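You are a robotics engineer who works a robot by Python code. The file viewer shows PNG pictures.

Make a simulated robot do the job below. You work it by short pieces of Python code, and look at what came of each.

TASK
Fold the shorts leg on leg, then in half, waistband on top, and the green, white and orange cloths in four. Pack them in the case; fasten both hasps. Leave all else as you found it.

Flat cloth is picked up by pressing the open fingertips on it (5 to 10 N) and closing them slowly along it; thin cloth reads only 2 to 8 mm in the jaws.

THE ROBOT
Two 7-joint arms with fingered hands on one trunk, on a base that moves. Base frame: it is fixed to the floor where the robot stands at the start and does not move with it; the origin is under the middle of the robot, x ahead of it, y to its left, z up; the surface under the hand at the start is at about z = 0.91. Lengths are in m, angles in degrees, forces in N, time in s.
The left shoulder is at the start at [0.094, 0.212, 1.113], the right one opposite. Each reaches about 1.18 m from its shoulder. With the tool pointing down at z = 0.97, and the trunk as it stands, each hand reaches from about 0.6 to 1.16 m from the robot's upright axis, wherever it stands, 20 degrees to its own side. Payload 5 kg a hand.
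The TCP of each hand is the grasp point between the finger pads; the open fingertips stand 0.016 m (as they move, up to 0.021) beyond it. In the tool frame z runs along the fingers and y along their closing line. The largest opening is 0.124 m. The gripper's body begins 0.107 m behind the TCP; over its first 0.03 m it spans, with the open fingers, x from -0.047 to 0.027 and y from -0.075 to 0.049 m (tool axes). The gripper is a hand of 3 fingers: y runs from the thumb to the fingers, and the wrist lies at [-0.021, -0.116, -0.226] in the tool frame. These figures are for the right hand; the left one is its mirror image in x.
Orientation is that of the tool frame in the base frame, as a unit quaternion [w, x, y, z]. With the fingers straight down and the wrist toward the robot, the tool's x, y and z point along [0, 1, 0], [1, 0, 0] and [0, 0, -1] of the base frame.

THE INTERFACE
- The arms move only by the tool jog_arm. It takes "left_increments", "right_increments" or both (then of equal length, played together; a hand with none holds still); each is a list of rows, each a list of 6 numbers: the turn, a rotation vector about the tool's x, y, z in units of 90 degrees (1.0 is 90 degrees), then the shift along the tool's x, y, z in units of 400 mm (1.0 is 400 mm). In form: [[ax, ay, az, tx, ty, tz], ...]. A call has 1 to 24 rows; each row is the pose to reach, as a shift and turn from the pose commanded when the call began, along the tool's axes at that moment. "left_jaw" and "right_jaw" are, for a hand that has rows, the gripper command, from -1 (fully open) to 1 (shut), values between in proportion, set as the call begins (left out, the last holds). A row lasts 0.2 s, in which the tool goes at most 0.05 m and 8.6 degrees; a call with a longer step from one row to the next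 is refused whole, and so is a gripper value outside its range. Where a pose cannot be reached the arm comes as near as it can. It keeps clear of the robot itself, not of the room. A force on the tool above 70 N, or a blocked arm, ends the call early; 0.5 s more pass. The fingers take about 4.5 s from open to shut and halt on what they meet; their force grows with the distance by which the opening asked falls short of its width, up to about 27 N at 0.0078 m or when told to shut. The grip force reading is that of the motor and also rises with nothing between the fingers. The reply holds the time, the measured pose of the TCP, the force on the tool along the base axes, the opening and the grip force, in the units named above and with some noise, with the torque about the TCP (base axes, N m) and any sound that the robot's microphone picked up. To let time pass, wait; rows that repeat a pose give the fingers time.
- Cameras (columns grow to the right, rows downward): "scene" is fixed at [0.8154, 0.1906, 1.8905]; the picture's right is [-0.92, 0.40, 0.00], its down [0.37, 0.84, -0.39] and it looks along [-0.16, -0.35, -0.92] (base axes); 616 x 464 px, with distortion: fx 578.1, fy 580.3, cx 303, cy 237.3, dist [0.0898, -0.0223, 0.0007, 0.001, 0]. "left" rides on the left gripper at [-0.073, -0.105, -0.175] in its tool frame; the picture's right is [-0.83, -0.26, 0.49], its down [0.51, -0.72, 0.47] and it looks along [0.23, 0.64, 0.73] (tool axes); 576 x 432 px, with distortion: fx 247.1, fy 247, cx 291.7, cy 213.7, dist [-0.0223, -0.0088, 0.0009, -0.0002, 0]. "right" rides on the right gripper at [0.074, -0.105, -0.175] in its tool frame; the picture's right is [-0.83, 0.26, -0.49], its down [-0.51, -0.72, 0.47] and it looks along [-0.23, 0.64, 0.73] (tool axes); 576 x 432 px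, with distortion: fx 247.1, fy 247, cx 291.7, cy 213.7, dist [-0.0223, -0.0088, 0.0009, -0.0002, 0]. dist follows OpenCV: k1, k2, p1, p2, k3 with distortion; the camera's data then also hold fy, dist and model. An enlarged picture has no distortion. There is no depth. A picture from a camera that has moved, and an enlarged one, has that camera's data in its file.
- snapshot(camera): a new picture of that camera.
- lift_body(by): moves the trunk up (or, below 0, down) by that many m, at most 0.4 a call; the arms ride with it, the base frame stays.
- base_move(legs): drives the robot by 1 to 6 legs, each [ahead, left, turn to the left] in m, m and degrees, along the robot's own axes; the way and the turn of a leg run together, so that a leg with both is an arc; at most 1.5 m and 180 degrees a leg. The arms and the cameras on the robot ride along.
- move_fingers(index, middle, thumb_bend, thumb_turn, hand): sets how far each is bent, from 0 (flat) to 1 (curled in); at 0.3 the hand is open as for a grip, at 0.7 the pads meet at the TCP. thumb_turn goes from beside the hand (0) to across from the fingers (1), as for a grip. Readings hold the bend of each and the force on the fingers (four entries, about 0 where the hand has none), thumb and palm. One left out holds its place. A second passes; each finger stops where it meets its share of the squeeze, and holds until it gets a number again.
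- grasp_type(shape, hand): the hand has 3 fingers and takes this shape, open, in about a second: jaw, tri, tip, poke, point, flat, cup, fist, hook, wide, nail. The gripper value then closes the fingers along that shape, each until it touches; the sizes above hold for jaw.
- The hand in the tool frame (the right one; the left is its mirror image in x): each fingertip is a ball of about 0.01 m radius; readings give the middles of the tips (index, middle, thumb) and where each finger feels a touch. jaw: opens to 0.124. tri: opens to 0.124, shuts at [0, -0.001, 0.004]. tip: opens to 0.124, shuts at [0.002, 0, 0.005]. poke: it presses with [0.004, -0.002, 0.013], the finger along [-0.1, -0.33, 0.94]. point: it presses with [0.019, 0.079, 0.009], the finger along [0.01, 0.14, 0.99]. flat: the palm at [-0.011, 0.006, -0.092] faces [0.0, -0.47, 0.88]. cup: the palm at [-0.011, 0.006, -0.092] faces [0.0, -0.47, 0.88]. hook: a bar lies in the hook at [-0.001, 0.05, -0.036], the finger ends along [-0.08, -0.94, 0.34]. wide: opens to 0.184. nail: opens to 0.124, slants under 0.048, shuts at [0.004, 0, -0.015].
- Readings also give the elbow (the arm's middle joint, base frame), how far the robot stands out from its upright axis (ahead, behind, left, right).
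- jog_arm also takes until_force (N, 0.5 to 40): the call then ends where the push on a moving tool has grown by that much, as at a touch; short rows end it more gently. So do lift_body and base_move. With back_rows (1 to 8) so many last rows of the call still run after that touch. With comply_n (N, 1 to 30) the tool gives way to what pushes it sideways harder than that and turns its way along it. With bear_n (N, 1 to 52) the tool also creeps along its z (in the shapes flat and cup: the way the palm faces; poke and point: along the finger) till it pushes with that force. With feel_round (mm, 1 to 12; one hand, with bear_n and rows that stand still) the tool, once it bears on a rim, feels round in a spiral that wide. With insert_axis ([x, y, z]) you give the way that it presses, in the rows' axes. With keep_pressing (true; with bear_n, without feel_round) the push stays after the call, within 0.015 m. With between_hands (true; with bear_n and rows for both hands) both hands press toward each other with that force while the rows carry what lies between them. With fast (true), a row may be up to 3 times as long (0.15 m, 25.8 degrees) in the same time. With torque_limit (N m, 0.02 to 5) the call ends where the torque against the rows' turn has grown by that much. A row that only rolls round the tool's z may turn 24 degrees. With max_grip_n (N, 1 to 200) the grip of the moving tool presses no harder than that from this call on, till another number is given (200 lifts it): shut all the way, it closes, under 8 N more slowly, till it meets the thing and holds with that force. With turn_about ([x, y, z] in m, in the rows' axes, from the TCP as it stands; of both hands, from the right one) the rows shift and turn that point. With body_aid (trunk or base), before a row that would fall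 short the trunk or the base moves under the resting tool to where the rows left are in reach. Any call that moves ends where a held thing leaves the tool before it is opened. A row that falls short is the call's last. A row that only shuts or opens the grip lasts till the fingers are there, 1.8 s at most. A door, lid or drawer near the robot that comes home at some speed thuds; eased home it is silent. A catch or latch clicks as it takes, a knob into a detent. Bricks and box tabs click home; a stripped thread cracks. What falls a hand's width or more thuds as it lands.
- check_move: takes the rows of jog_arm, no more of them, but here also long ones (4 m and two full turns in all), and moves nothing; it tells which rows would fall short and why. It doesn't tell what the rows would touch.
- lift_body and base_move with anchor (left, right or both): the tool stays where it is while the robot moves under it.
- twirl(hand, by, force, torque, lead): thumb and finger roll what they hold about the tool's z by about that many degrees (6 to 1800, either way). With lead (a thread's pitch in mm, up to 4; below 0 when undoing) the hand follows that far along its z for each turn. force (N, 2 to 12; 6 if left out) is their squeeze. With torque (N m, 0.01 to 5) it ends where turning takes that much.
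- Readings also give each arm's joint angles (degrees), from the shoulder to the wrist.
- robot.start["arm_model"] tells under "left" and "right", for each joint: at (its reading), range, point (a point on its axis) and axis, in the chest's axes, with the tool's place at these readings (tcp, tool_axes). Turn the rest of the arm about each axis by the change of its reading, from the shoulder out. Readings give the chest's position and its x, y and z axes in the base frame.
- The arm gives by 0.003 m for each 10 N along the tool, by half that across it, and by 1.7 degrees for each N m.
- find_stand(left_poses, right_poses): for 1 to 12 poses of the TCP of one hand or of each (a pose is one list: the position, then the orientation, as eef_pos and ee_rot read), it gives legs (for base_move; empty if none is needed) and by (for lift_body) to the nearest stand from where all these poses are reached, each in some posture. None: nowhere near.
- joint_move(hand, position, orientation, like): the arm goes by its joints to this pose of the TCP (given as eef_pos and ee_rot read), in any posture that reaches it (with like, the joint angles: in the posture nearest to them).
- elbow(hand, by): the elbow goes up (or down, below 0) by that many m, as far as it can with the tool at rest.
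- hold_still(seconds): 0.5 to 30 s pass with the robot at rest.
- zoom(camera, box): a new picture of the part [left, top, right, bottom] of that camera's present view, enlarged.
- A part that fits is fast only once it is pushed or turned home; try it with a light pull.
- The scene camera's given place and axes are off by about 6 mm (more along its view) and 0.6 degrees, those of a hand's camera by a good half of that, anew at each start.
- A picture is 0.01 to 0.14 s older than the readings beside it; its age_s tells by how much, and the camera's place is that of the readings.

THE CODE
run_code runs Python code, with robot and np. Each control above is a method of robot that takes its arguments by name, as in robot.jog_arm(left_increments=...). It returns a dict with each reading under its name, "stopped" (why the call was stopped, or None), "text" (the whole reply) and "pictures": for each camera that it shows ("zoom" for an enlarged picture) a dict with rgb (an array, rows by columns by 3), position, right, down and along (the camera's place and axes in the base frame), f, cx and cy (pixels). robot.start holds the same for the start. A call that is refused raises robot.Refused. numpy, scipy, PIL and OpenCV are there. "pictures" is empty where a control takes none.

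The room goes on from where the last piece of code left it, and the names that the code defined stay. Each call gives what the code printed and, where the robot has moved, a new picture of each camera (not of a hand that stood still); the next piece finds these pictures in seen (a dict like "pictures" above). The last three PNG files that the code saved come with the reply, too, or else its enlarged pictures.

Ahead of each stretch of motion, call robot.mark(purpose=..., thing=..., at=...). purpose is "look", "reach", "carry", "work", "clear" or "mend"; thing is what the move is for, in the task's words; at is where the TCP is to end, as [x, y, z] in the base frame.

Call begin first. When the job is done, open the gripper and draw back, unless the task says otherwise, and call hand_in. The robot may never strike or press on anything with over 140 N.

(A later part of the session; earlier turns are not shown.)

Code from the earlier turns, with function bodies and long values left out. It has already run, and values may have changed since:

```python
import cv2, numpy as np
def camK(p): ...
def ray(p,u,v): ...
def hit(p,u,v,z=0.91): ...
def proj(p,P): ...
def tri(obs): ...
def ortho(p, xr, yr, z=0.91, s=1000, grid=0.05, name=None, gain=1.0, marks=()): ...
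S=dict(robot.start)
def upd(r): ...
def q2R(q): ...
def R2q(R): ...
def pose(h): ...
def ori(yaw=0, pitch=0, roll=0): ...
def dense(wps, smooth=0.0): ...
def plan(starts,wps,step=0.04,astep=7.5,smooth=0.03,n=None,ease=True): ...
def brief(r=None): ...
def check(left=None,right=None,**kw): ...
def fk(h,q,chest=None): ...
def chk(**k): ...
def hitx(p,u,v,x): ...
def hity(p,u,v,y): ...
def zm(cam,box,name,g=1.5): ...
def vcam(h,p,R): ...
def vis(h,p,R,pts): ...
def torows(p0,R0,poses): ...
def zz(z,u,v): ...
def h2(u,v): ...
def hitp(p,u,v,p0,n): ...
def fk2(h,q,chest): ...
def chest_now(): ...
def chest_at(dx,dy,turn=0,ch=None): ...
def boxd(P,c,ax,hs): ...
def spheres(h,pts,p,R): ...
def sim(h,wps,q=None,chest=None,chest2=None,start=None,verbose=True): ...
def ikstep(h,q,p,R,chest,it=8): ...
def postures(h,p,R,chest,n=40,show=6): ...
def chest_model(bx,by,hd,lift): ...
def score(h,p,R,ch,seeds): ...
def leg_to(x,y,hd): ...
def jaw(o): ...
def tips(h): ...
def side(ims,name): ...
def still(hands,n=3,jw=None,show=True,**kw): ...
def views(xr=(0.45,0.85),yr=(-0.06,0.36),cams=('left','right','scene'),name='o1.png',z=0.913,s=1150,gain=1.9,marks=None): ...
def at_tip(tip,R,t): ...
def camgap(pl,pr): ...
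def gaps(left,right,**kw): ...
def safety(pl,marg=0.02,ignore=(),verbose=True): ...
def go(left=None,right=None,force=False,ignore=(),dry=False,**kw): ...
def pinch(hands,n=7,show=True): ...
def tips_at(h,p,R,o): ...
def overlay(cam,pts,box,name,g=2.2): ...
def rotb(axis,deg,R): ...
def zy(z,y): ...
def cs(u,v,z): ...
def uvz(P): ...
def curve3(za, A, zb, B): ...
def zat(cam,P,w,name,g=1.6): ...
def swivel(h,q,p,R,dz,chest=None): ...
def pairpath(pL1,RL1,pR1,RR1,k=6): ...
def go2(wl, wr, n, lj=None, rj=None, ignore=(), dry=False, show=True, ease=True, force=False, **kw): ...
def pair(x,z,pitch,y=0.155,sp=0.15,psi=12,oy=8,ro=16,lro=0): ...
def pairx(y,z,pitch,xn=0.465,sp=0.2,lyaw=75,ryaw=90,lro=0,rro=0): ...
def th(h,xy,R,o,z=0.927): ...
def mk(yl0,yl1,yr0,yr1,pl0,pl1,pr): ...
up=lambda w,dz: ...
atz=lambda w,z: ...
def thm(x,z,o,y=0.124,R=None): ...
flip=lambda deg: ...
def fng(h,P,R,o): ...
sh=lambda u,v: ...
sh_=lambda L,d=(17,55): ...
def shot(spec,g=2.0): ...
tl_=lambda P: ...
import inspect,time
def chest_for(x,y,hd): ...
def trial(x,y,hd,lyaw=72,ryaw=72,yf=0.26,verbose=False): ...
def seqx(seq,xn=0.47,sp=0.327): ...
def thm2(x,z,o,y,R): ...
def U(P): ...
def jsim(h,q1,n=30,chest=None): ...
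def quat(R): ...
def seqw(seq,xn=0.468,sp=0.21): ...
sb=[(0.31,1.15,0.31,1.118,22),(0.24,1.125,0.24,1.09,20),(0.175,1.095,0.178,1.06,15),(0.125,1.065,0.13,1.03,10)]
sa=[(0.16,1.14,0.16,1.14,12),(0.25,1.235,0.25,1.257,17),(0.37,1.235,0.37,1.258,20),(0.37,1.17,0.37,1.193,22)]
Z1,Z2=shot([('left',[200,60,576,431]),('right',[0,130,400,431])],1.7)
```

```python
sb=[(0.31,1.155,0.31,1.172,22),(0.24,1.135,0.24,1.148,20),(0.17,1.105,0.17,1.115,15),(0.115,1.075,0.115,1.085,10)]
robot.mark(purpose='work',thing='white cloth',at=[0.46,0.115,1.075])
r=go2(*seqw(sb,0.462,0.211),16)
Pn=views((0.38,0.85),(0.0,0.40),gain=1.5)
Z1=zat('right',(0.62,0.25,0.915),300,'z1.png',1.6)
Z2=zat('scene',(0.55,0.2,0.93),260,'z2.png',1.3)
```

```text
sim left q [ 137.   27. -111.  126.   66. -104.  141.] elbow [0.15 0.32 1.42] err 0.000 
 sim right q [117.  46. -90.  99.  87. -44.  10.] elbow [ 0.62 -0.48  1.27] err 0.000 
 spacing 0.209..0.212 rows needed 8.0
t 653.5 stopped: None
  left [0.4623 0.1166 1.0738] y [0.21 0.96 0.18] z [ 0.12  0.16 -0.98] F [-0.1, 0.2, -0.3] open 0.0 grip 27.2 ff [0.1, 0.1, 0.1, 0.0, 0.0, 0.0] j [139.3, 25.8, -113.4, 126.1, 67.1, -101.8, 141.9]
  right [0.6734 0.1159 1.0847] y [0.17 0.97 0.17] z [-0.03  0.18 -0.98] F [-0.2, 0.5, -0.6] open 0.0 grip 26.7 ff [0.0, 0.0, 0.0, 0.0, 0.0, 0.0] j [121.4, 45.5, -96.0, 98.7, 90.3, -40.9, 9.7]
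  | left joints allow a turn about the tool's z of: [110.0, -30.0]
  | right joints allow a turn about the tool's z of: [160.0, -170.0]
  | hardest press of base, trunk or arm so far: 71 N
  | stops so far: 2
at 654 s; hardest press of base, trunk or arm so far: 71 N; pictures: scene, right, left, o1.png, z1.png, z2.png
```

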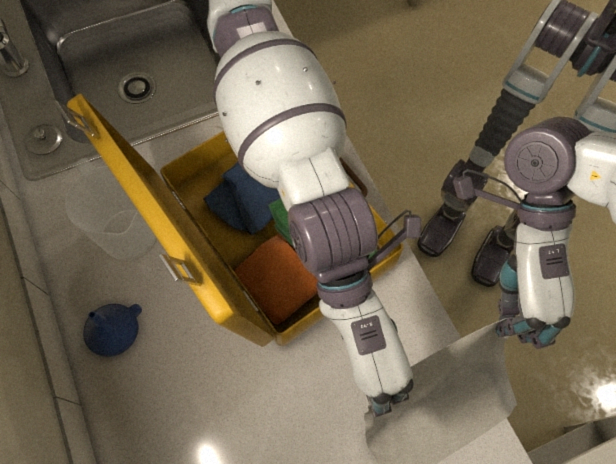

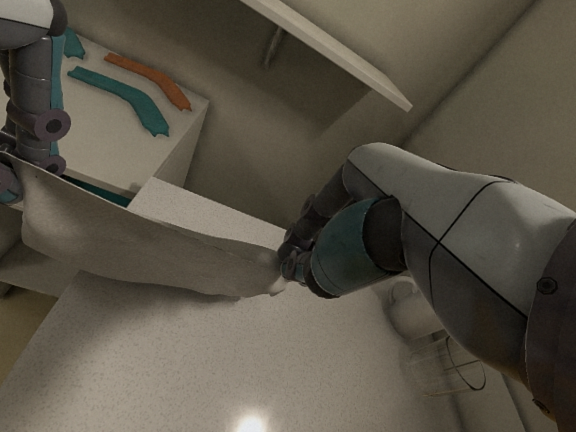

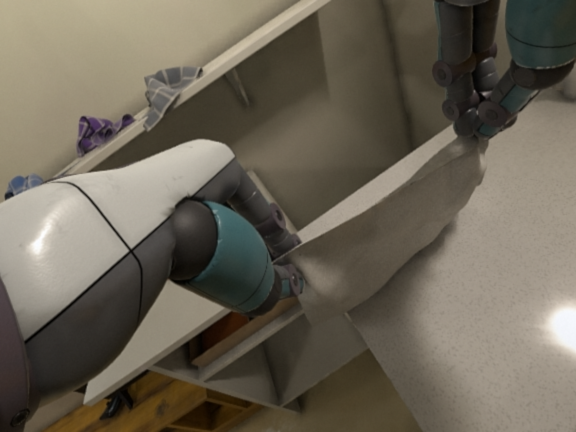

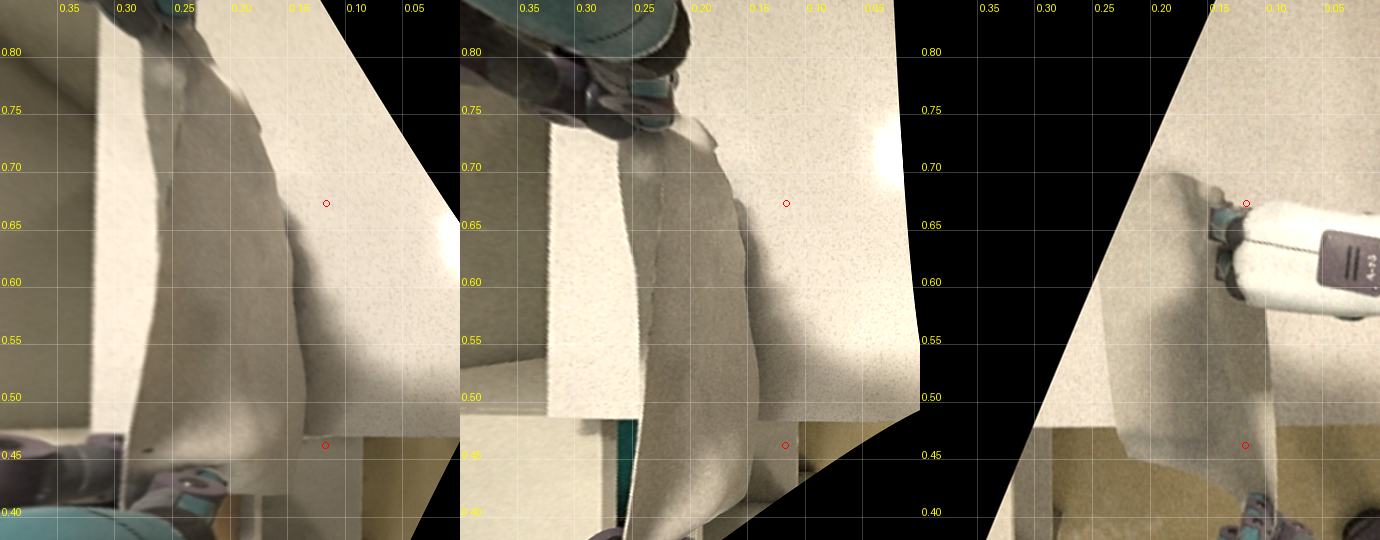

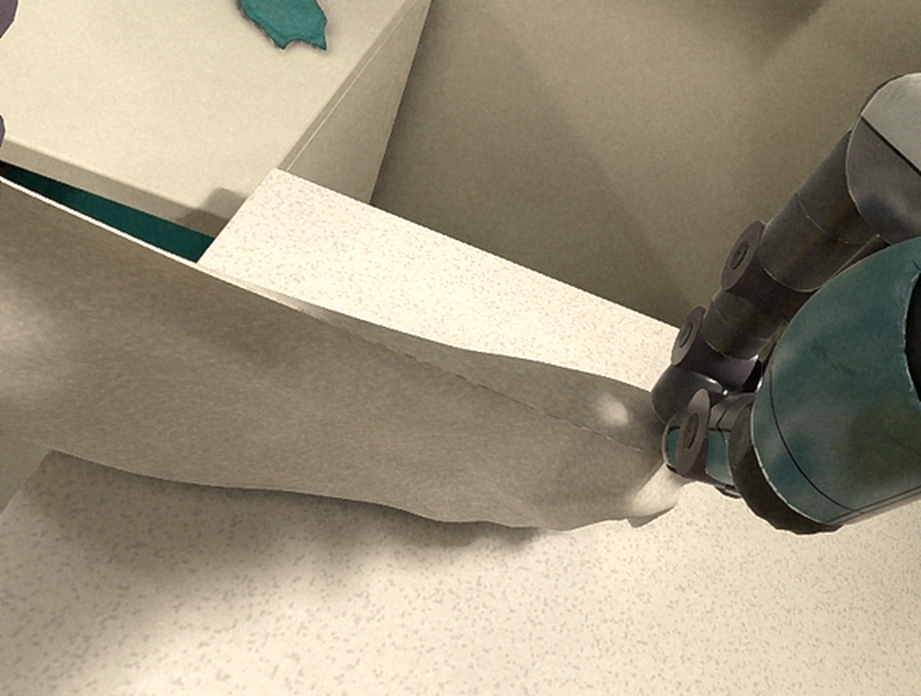

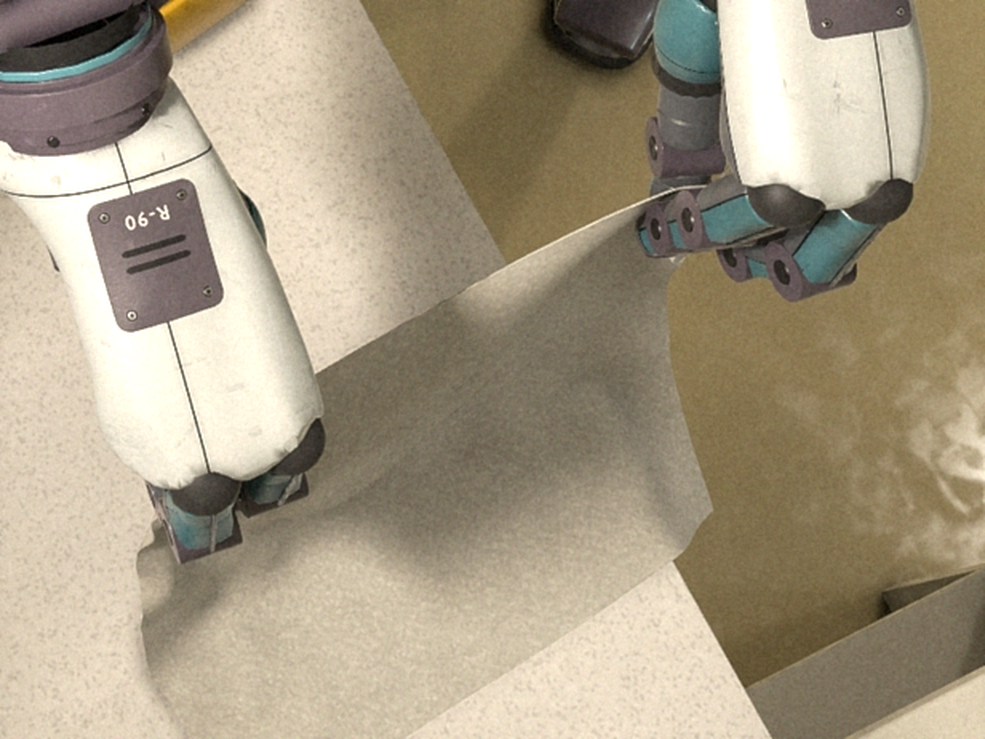

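```python
wl=[((0.440,0.098,1.075),ori(78,10,-5)),((0.440,0.078,1.04),ori(78,8,-5))]
wr=[((0.651,0.098,1.087),ori(80,10,3)),((0.651,0.085,1.052),ori(80,8,3))]
r=go2(wl,wr,8)
Pn=views((0.38,0.85),(0.0,0.40),gain=1.5)
Z2=zat('scene',(0.55,0.17,0.93),260,'z2.png',1.3)
```

```text
sim left q [ 137.   23. -114.  129.   68. -102.  149.] elbow [0.17 0.3  1.42] err 0.000 
 sim right q [118.  49. -94. 104.  85. -43.  13.] elbow [ 0.62 -0.51  1.28] err 0.000 
 spacing 0.211..0.211 rows needed 2.7
t 655.7 stopped: None
  left [0.4396 0.0773 1.04  ] y [0.21 0.97 0.13] z [ 0.12  0.11 -0.99] F [0.2, 0.1, -0.1] open 0.0 grip 27.0 ff [0.0, 0.1, 0.0, 0.0, 0.0, 0.1] j [136.4, 23.7, -113.0, 129.4, 68.2, -102.3, 148.6]
  right [0.6511 0.0854 1.0519] y [0.17 0.98 0.14] z [-0.02  0.14 -0.99] F [-0.6, 0.7, -0.9] open 0.0 grip 27.2 ff [0.1, 0.1, 0.0, 0.0, 0.1, 0.0] j [121.0, 48.4, -98.2, 104.3, 85.9, -40.7, 13.6]
  | left joints allow a turn about the tool's z of: [110.0, -30.0]
  | right joints allow a turn about the tool's z of: [160.0, -180.0]
  | hardest press of base, trunk or arm so far: 71 N
  | stops so far: 2
at 656 s; hardest press of base, trunk or arm so far: 71 N; pictures: scene, right, left, o1.png, z2.png
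```

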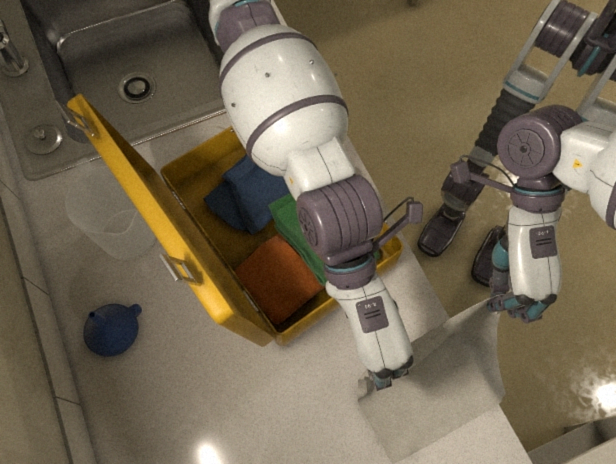

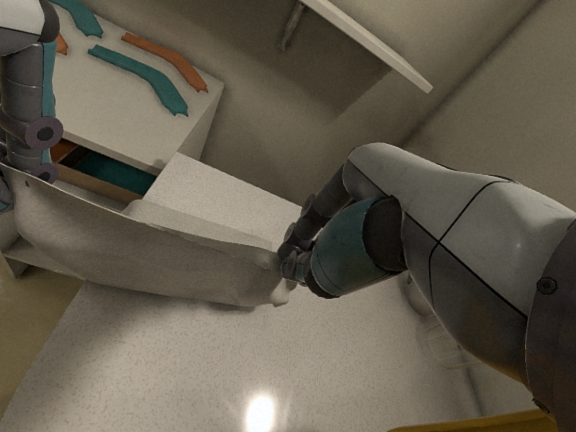

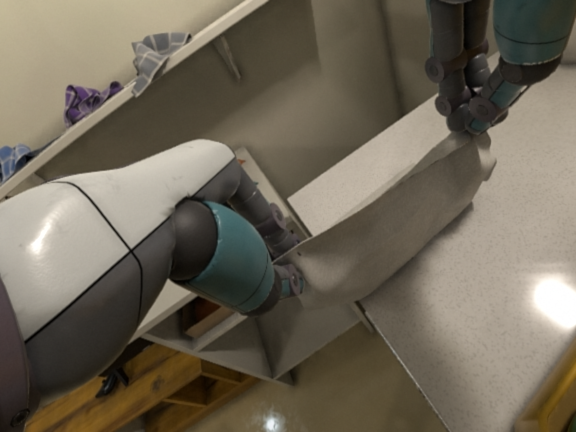

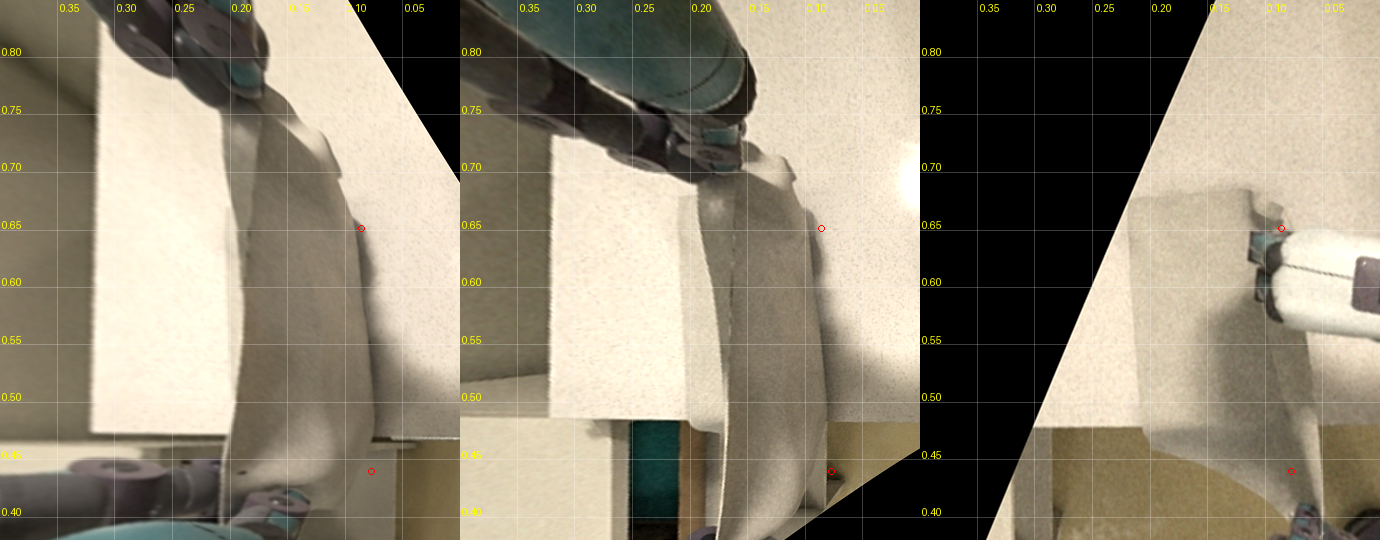

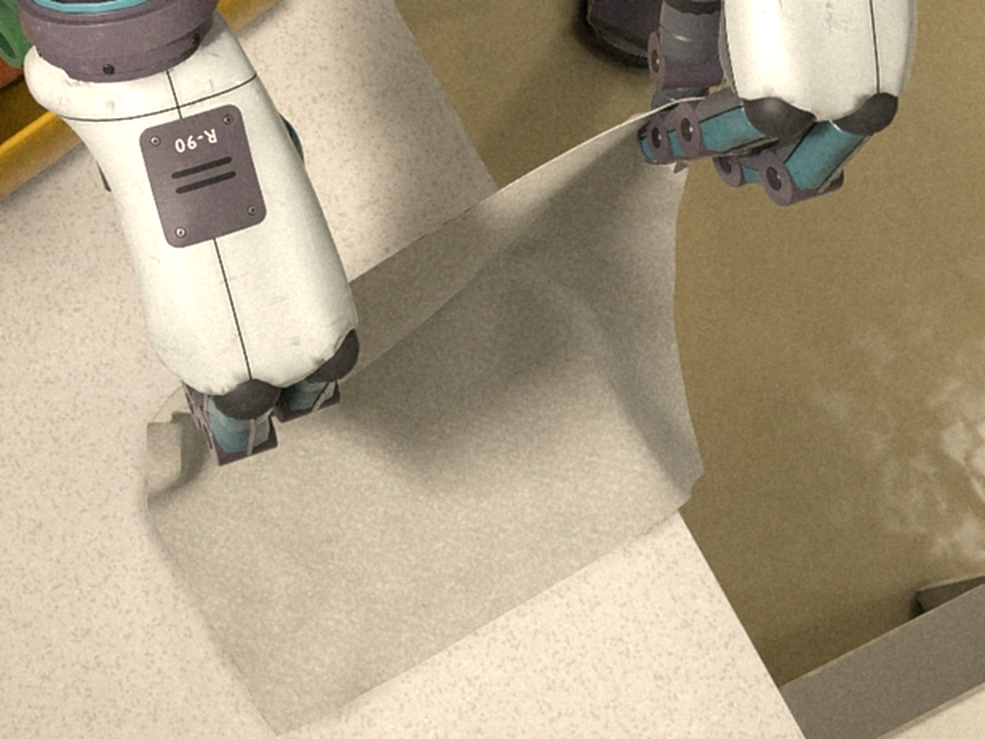

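```python
wl=[((0.439,0.10,1.015),ori(82,0,-5)),((0.437,0.14,0.985),ori(86,-8,-5)),((0.436,0.173,0.942),ori(88,-15,-5))]
wr=[((0.650,0.112,1.022),ori(83,0,3)),((0.648,0.157,0.988),ori(86,-8,3)),((0.647,0.192,0.942),ori(90,-15,5))]
robot.mark(purpose='work',thing='white cloth',at=[0.436,0.173,0.942])
r=go2(wl,wr,12)
Pn=views((0.38,0.80),(0.0,0.33),gain=1.5)
Z1=zat('right',(0.62,0.17,0.915),300,'z1.png',1.6)
Z2=zat('left',(0.52,0.15,0.915),320,'z2.png',1.6)
```

```text
sim left q [ 124.   42. -110.  120.   69.  -87.  137.] elbow [0.06 0.39 1.31] err 0.000 
 sim right q [113.  23. -96.  74.  97. -61.  -5.] elbow [ 0.61 -0.29  1.24] err 0.000 
 spacing 0.211..0.212 rows needed 5.0
t 658.9 stopped: None
  left [0.4369 0.1734 0.9423] y [ 0.03  0.97 -0.26] z [ 0.08 -0.26 -0.96] F [-0.1, 0.1, -0.2] open 0.0 grip 27.0 ff [0.0, 0.0, 0.0, 0.0, 0.0, 0.0] j [127.1, 40.6, -114.1, 119.8, 70.5, -83.8, 137.6]
  right [0.6476 0.1915 0.9416] y [ 0.01  0.97 -0.25] z [-0.09 -0.25 -0.96] F [-0.2, 0.2, -0.6] open 0.0 grip 27.5 ff [0.0, 0.0, 0.1, 0.0, 0.0, 0.1] j [116.2, 23.1, -101.3, 74.0, 100.8, -57.9, -5.3]
  | left joints allow a turn about the tool's z of: [90.0, -50.0]
  | right joints allow a turn about the tool's z of: [90.0, -70.0]
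  | hardest press of base, trunk or arm so far: 71 N
  | stops so far: 2
at 659 s; hardest press of base, trunk or arm so far: 71 N; pictures: scene, right, left, o1.png, z1.png, z2.png
```

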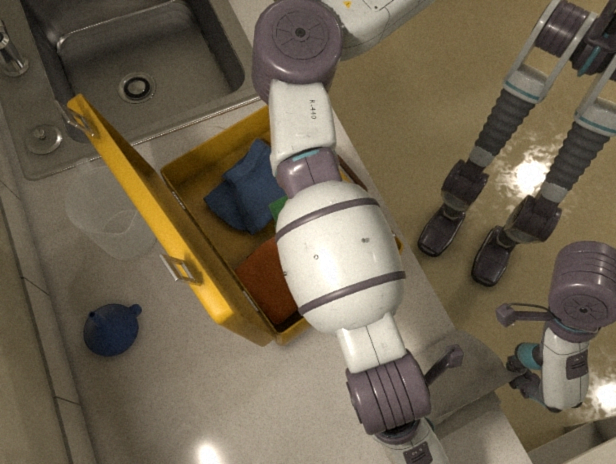

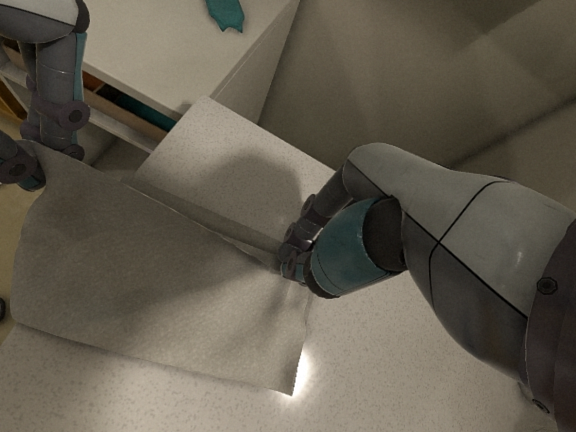

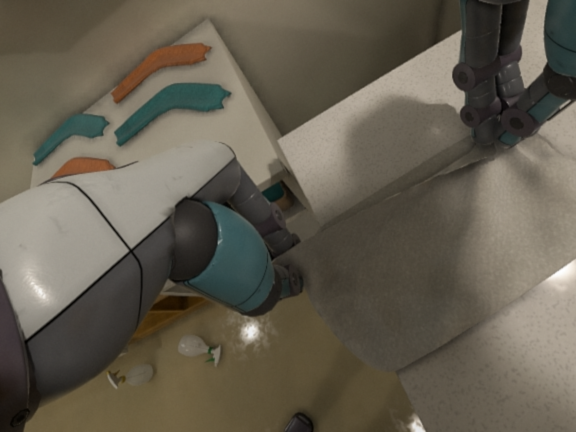

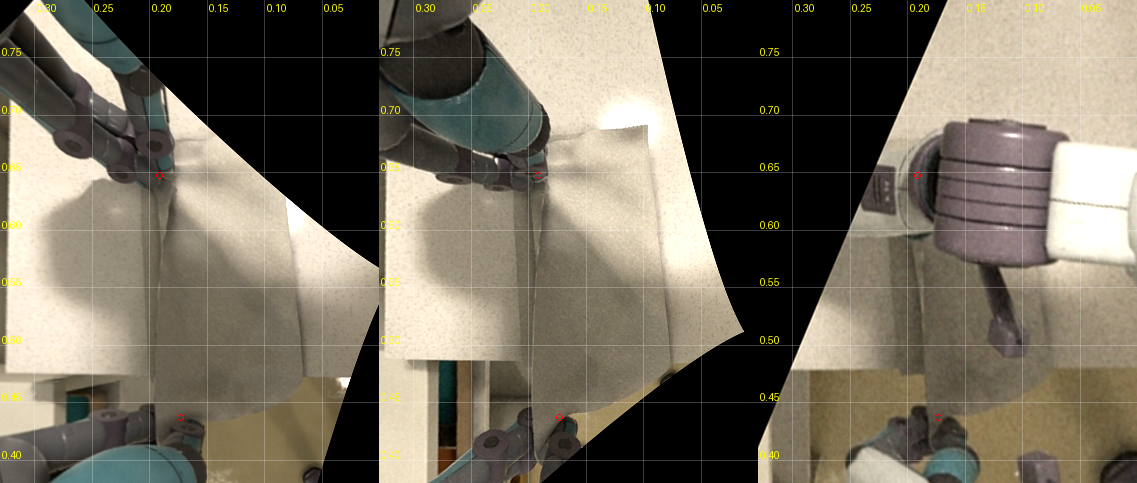

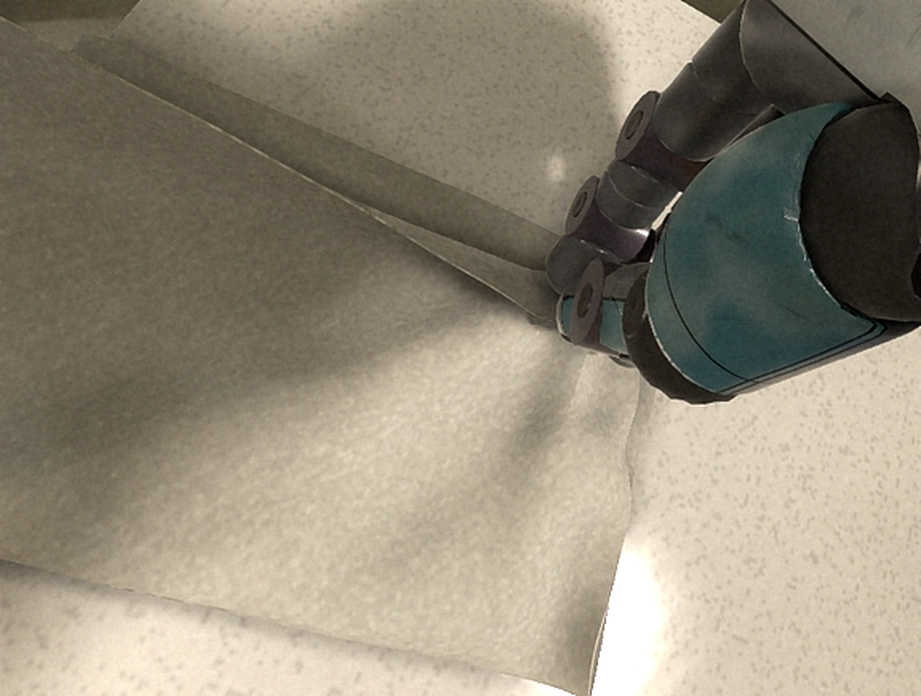

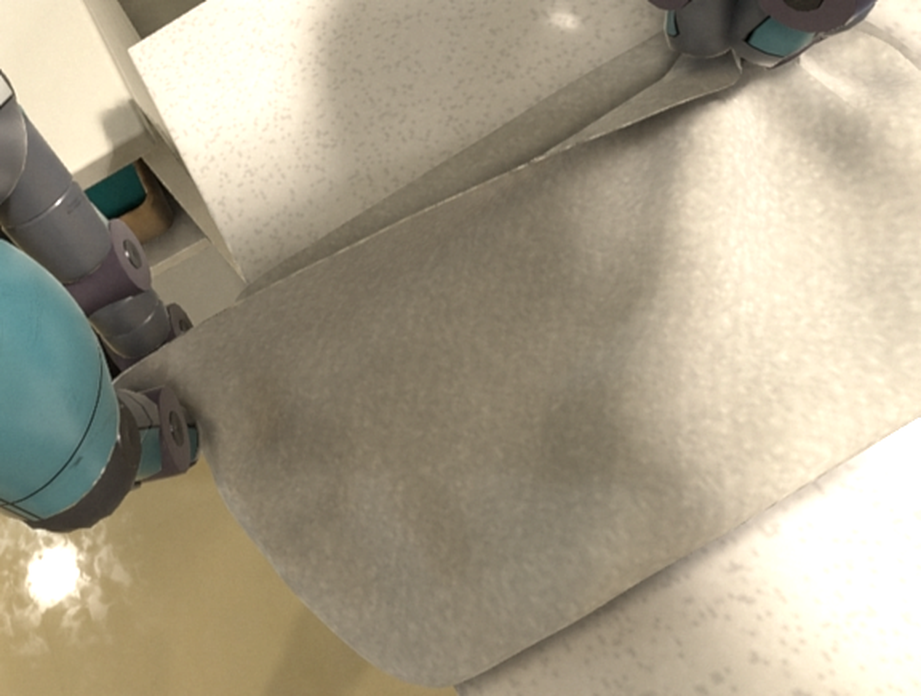

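```python
r=go2([((0.436,0.174,0.932),ori(88,-15,-5))],[((0.647,0.192,0.936),ori(90,-15,5))],2,show=False,force=True)
robot.mark(purpose='clear',thing='white cloth',at=[0.42,0.2,1.02])
r=still(['left','right'],n=1,jw=jaw(0.036),show=False)
r=go2([((0.43,0.192,0.955),ori(86,-12,-5)),((0.41,0.20,1.02),ori(72,0,-5))],[((0.652,0.205,0.96),ori(88,-12,5)),((0.66,0.20,1.03),ori(78,0,3))],6,force=True)
Pn=views((0.38,0.80),(0.0,0.33),gain=1.5)
Z1=zat('right',(0.64,0.17,0.915),220,'z1.png',1.6)
Z2=zat('left',(0.50,0.15,0.915),280,'z2.png',1.6)
```

```text
sim left q [ 125.   41. -113.  120.   69.  -84.  138.] elbow [0.06 0.38 1.32] err 0.000 
 sim right q [ 115.   23. -100.   74.  100.  -59.   -6.] elbow [ 0.61 -0.29  1.26] err 0.000 
 spacing 0.212..0.212 rows needed 1.3
 sim left q [ 133.   46. -113.  129.   59.  -91.  125.] elbow [0.02 0.39 1.36] err 0.000 
 sim right q [120.  31. -98.  86.  89. -48.  14.] elbow [ 0.62 -0.36  1.29] err 0.000 
 spacing 0.217..0.250 rows needed 4.2
t 663.4 stopped: None
  left [0.4109 0.1994 1.0204] y [0.3  0.95 0.  ] z [ 0.08 -0.02 -1.  ] F [-0.2, 0.2, -0.2] open 0.0375 grip 0.1 ff [0.1, 0.0, 0.0, 0.0, 0.1, 0.0] j [136.7, 44.2, -116.8, 129.4, 60.8, -88.4, 126.9]
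  right [0.6597 0.2011 1.0301] y [ 0.2   0.98 -0.  ] z [-0.06  0.01 -1.  ] F [0.1, 0.2, -1.1] open 0.0354 grip 0.1 ff [0.0, 0.0, 0.0, 0.0, 0.1, 0.1] j [121.3, 30.8, -99.8, 86.0, 90.7, -46.9, 13.5]
  | left joints allow a turn about the tool's z of: [90.0, -50.0]
  | right joints allow a turn about the tool's z of: [190.0, -110.0]
  | hardest press of base, trunk or arm so far: 71 N
  | stops so far: 2
at 664 s; hardest press of base, trunk or arm so far: 71 N; pictures: scene, right, left, o1.png, z1.png, z2.png
```

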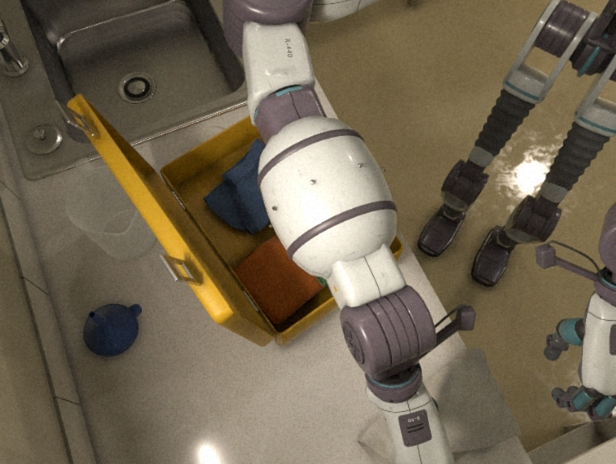

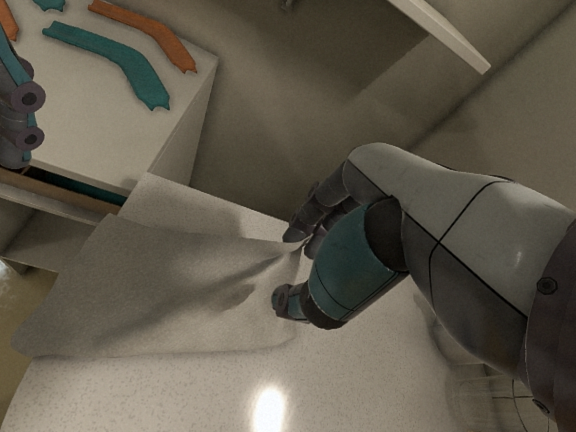

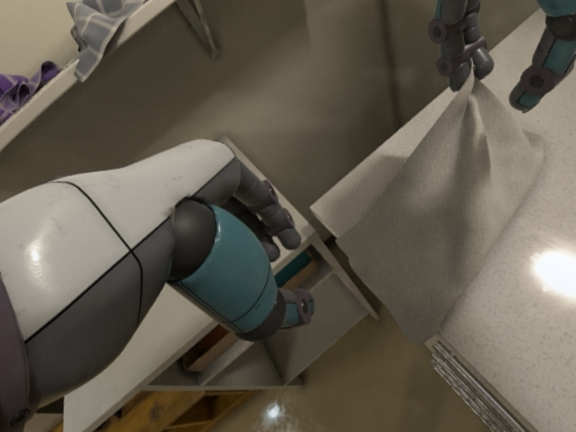

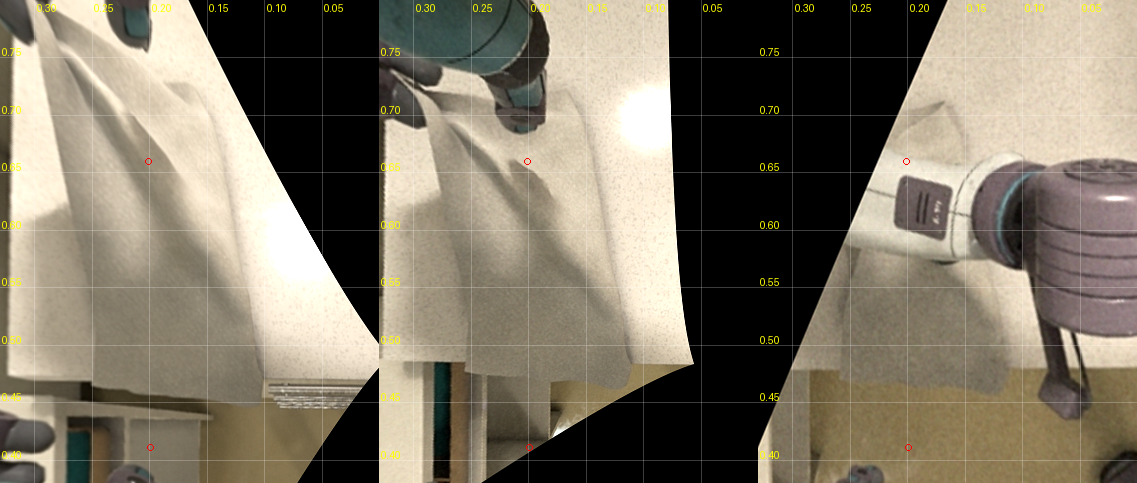

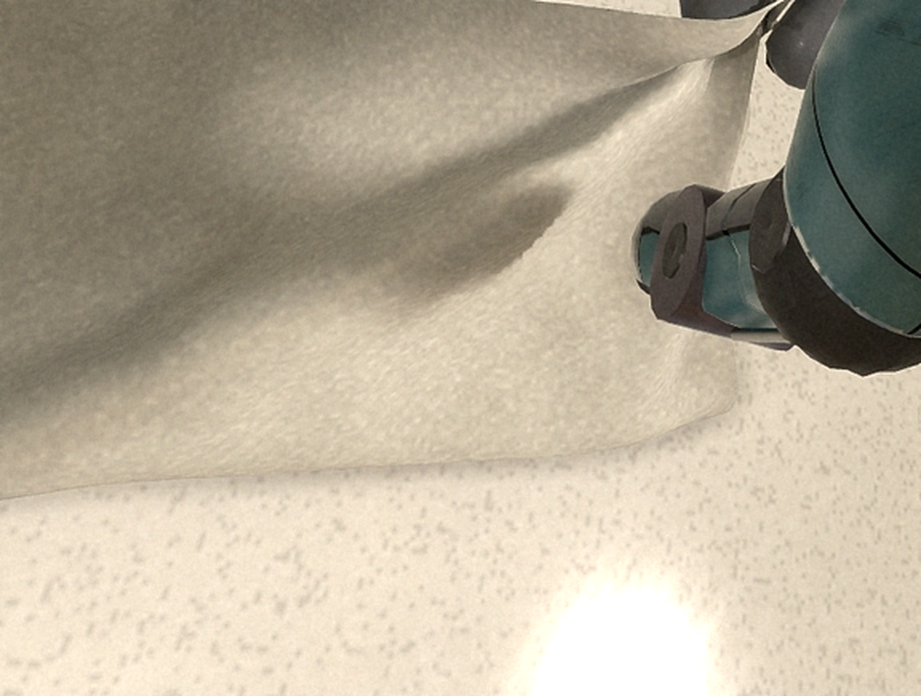

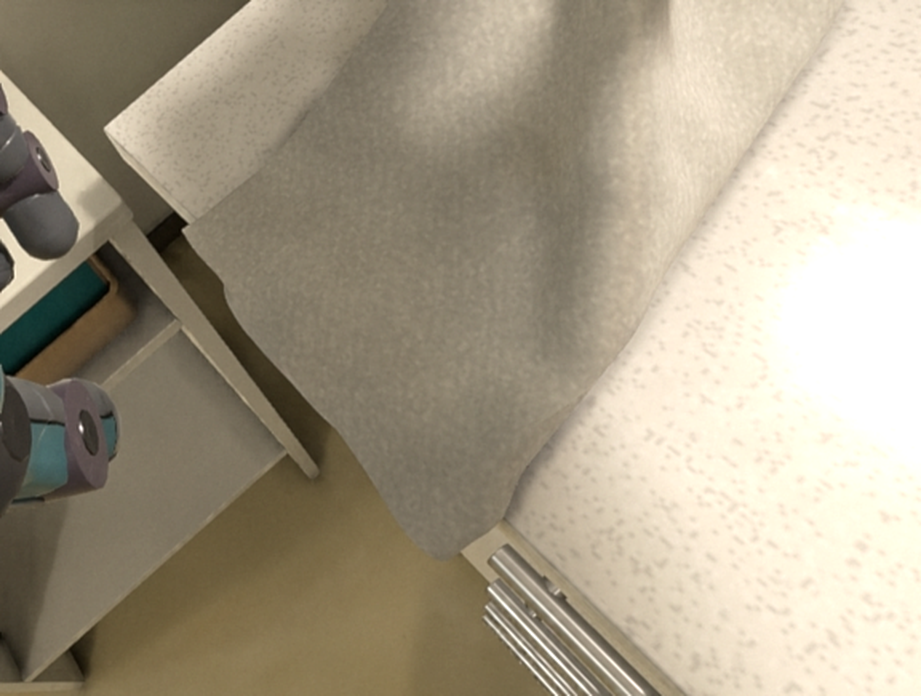

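```python
print(tips('right'))
Z1=zat('right',np.mean(tips('right')[:2],axis=0),130,'z1.png',1.8)
Z2=zat('left',(0.66,0.21,0.96),170,'z2.png',1.6)
Z3=zat('scene',(0.62,0.19,0.93),220,'z3.png',1.4)
```

```text
[array([0.6559, 0.2297, 1.0266]), array([0.6806, 0.225 , 1.0246]), array([0.6533, 0.1726, 1.0264])]
at 664 s; hardest press of base, trunk or arm so far: 71 N; pictures: z1.png, z2.png, z3.png
```

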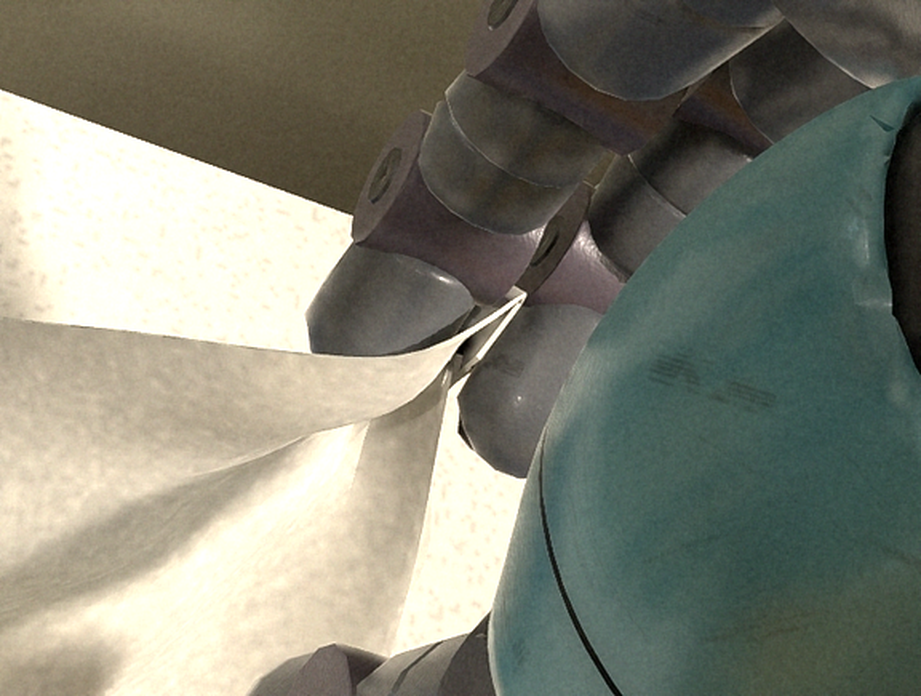

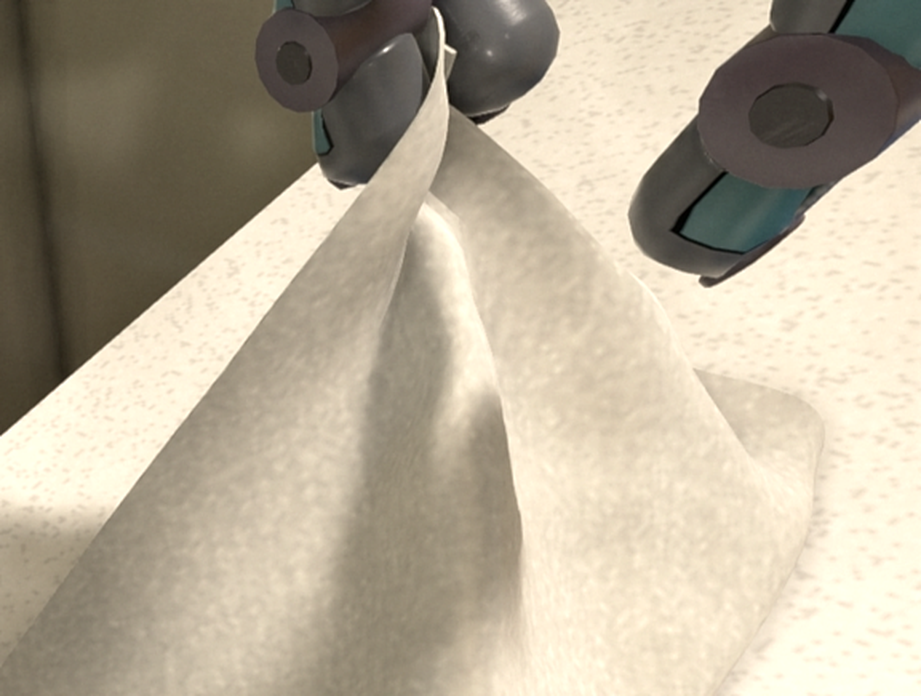

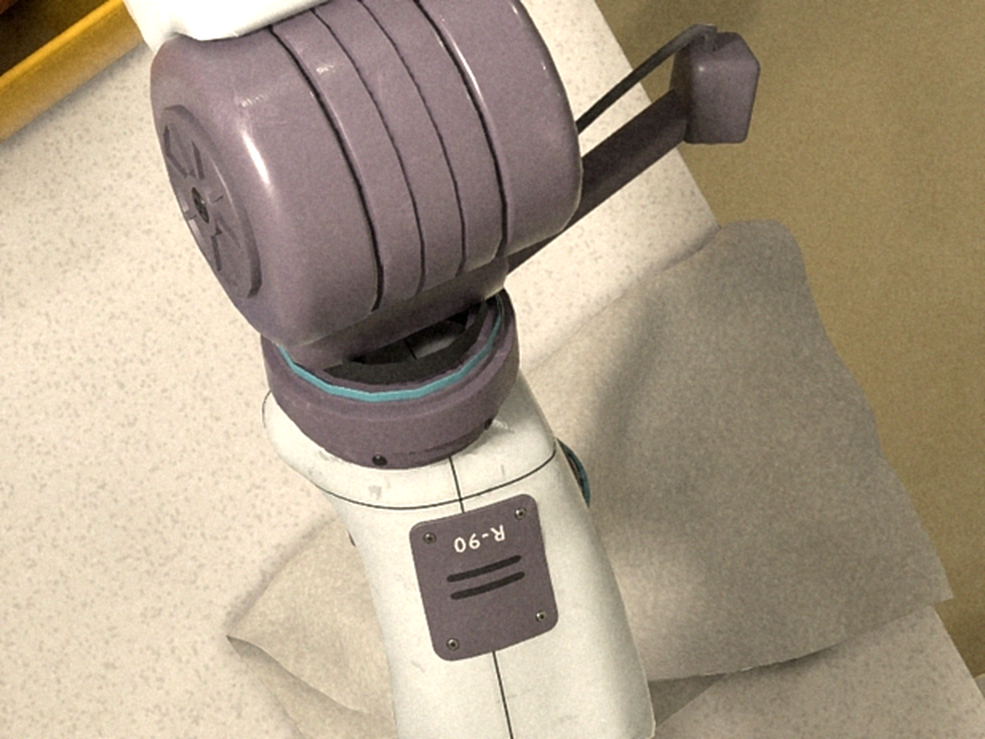

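```python
brief() if False else None
print(pose('left'), pose('right'))
```

```text
(array([0.4109, 0.1994, 1.0204]), array([[-0.949 ,  0.3046,  0.0811],
       [ 0.3036,  0.9525, -0.0248],
       [-0.0848,  0.0011, -0.9964]])) (array([0.6597, 0.2011, 1.0301]), array([[-0.9776,  0.203 , -0.0553],
       [ 0.2028,  0.9792,  0.0097],
       [ 0.0561, -0.0017, -0.9984]]))
at 664 s; hardest press of base, trunk or arm so far: 71 N; pictures: none, as the robot has not moved
```

```python
Z1=zat('scene',(0.6,0.2,0.93),260,'z1.png',1.3)
Z2=zat('left',(0.62,0.22,0.96),330,'z2.png',2.0)
Z3=zm('right',[0,0,576,432],'z3.png',2.0)
print(tips('right'),tips('left'))
print({k:S[k] for k in S if k.startswith('right') and 'pictures' not in k})
```

```text
[array([0.6559, 0.2297, 1.0266]), array([0.6806, 0.225 , 1.0246]), array([0.6533, 0.1726, 1.0264])] [array([0.4272, 0.2233, 1.0162]), array([0.4047, 0.2305, 1.0141]), array([0.4021, 0.1715, 1.0175])]
{'right_eef_pos': [0.6597, 0.2011, 1.0301], 'right_ee_rot': [-0.028, 0.102, 0.994, 0.002], 'right_ft_force': [0.1, 0.2, -1.1], 'right_torque': [0.02, 0.03, 0.03], 'right_opening': 0.0354, 'right_finger_force': 0.1, 'right_shape': 'jaw', 'right_bend': [0.58, 0.58, 0.59, 1.0], 'right_finger forces': [0.0, 0.0, 0.0, 0.0, 0.1, 0.1], 'right_fingertips': [[0.0093, 0.0272, 0.004], [-0.0159, 0.0277, 0.0046], [0.0003, -0.0292, 0.0038]], 'right_joint angles': [121.3, 30.8, -99.8, 86.0, 90.7, -46.9, 13.5], 'right_elbow': [0.622, -0.3569, 1.3001], "right joints allow a turn about the tool's z of": [190.0, -110.0], 'right_mean force': [0.13, 0.37, -0.73], 'right_touch': [None, None, [0.0055, -0.0365, 0.016]]}
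at 664 s; hardest press of base, trunk or arm so far: 71 N; pictures: z1.png, z2.png, z3.png
```

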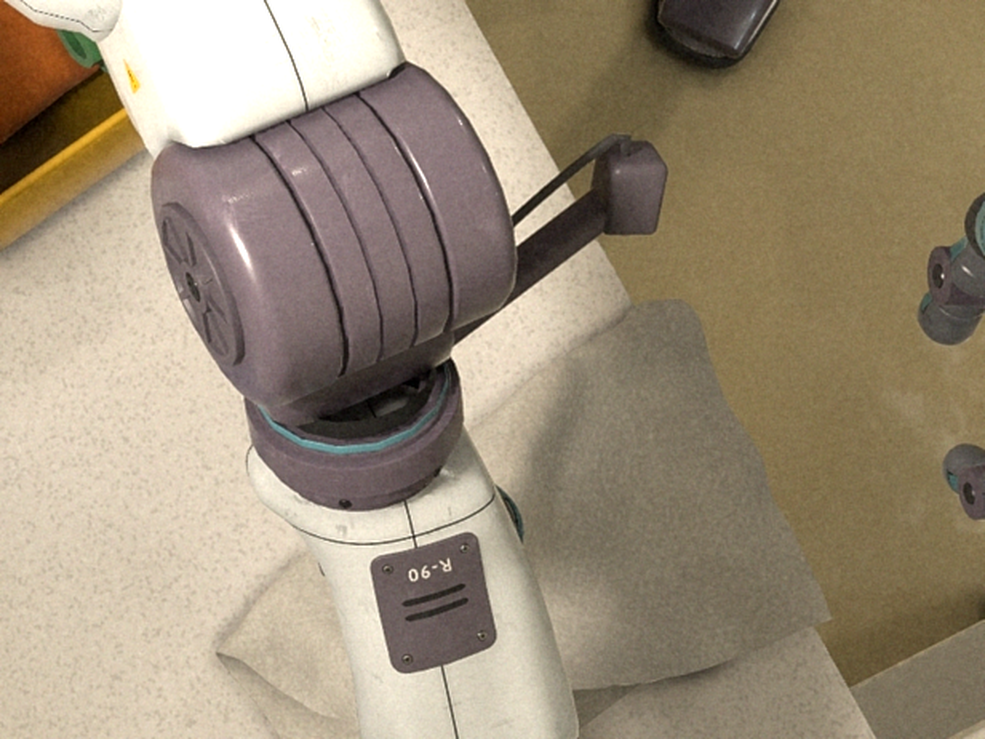

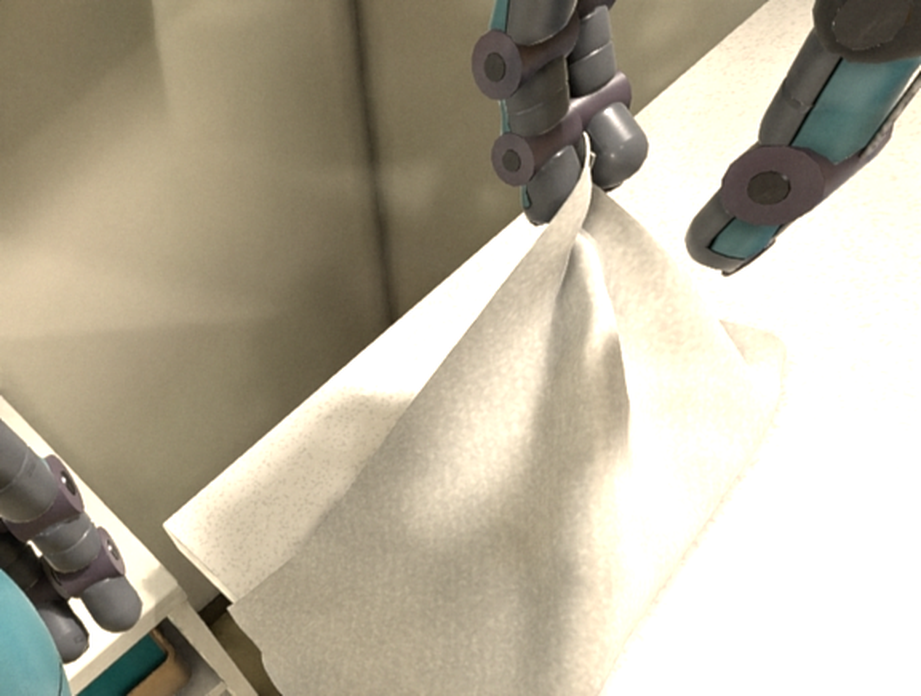

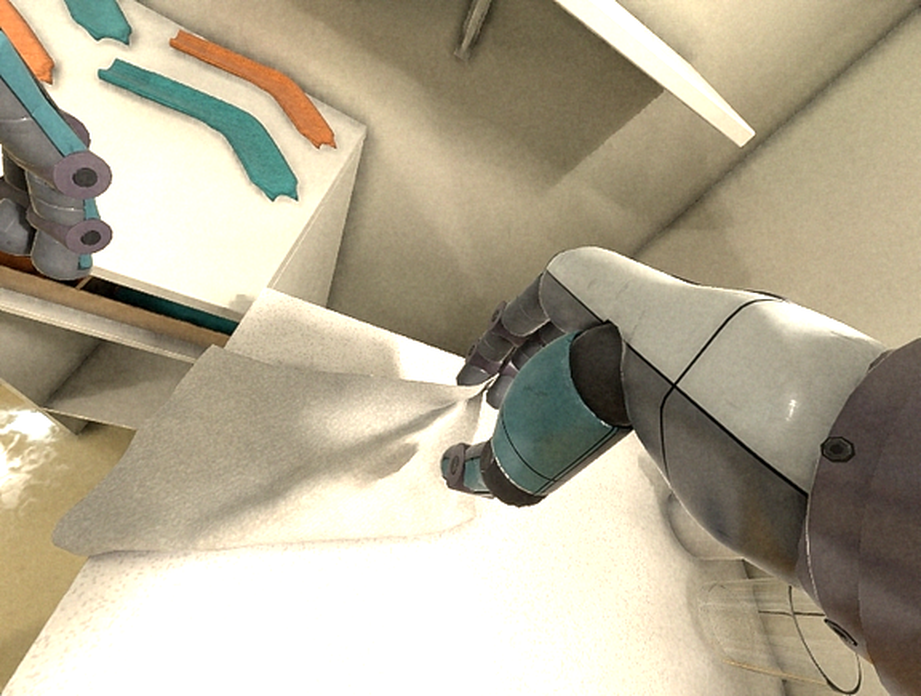

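```python
for n,(u,v),z in [('farfold',(218,655),0.915),('far edge',(330,725),0.93),('fold',(305,555),0.913),('fold2',(465,425),0.913),('foldedge',(635,305),0.911),('nearcorner',(828,620),0.91),('hem',(700,678),0.915),('lower hem',(580,725),0.911),('lower hem2',(660,690),0.911),('cnt edge',(470,0),0.91),('cnt edge',(860,730),0.91)]:
    print(n,hit(*zz(Z1,u,v),z).round(3))
Z1=zat('scene',(0.62,0.27,0.92),200,'z1.png',1.3)
Z2=zat('left',(0.68,0.2,0.94),200,'z2.png',1.2)
Z3=zat('right',(0.64,0.22,0.94),200,'z3.png',1.3)
```

```text
farfold [0.711 0.169 0.915]
far edge [0.683 0.212 0.93 ]
fold [0.66  0.148 0.913]
fold2 [0.573 0.128 0.913]
foldedge [0.479 0.112 0.911]
nearcorner [0.471 0.26  0.91 ]
hem [0.533 0.258 0.915]
lower hem [0.586 0.254 0.911]
lower hem2 [0.549 0.255 0.911]
cnt edge [ 0.477 -0.044  0.91 ]
cnt edge [0.482 0.302 0.91 ]
at 664 s; hardest press of base, trunk or arm so far: 71 N; pictures: z1.png, z2.png, z3.png
```

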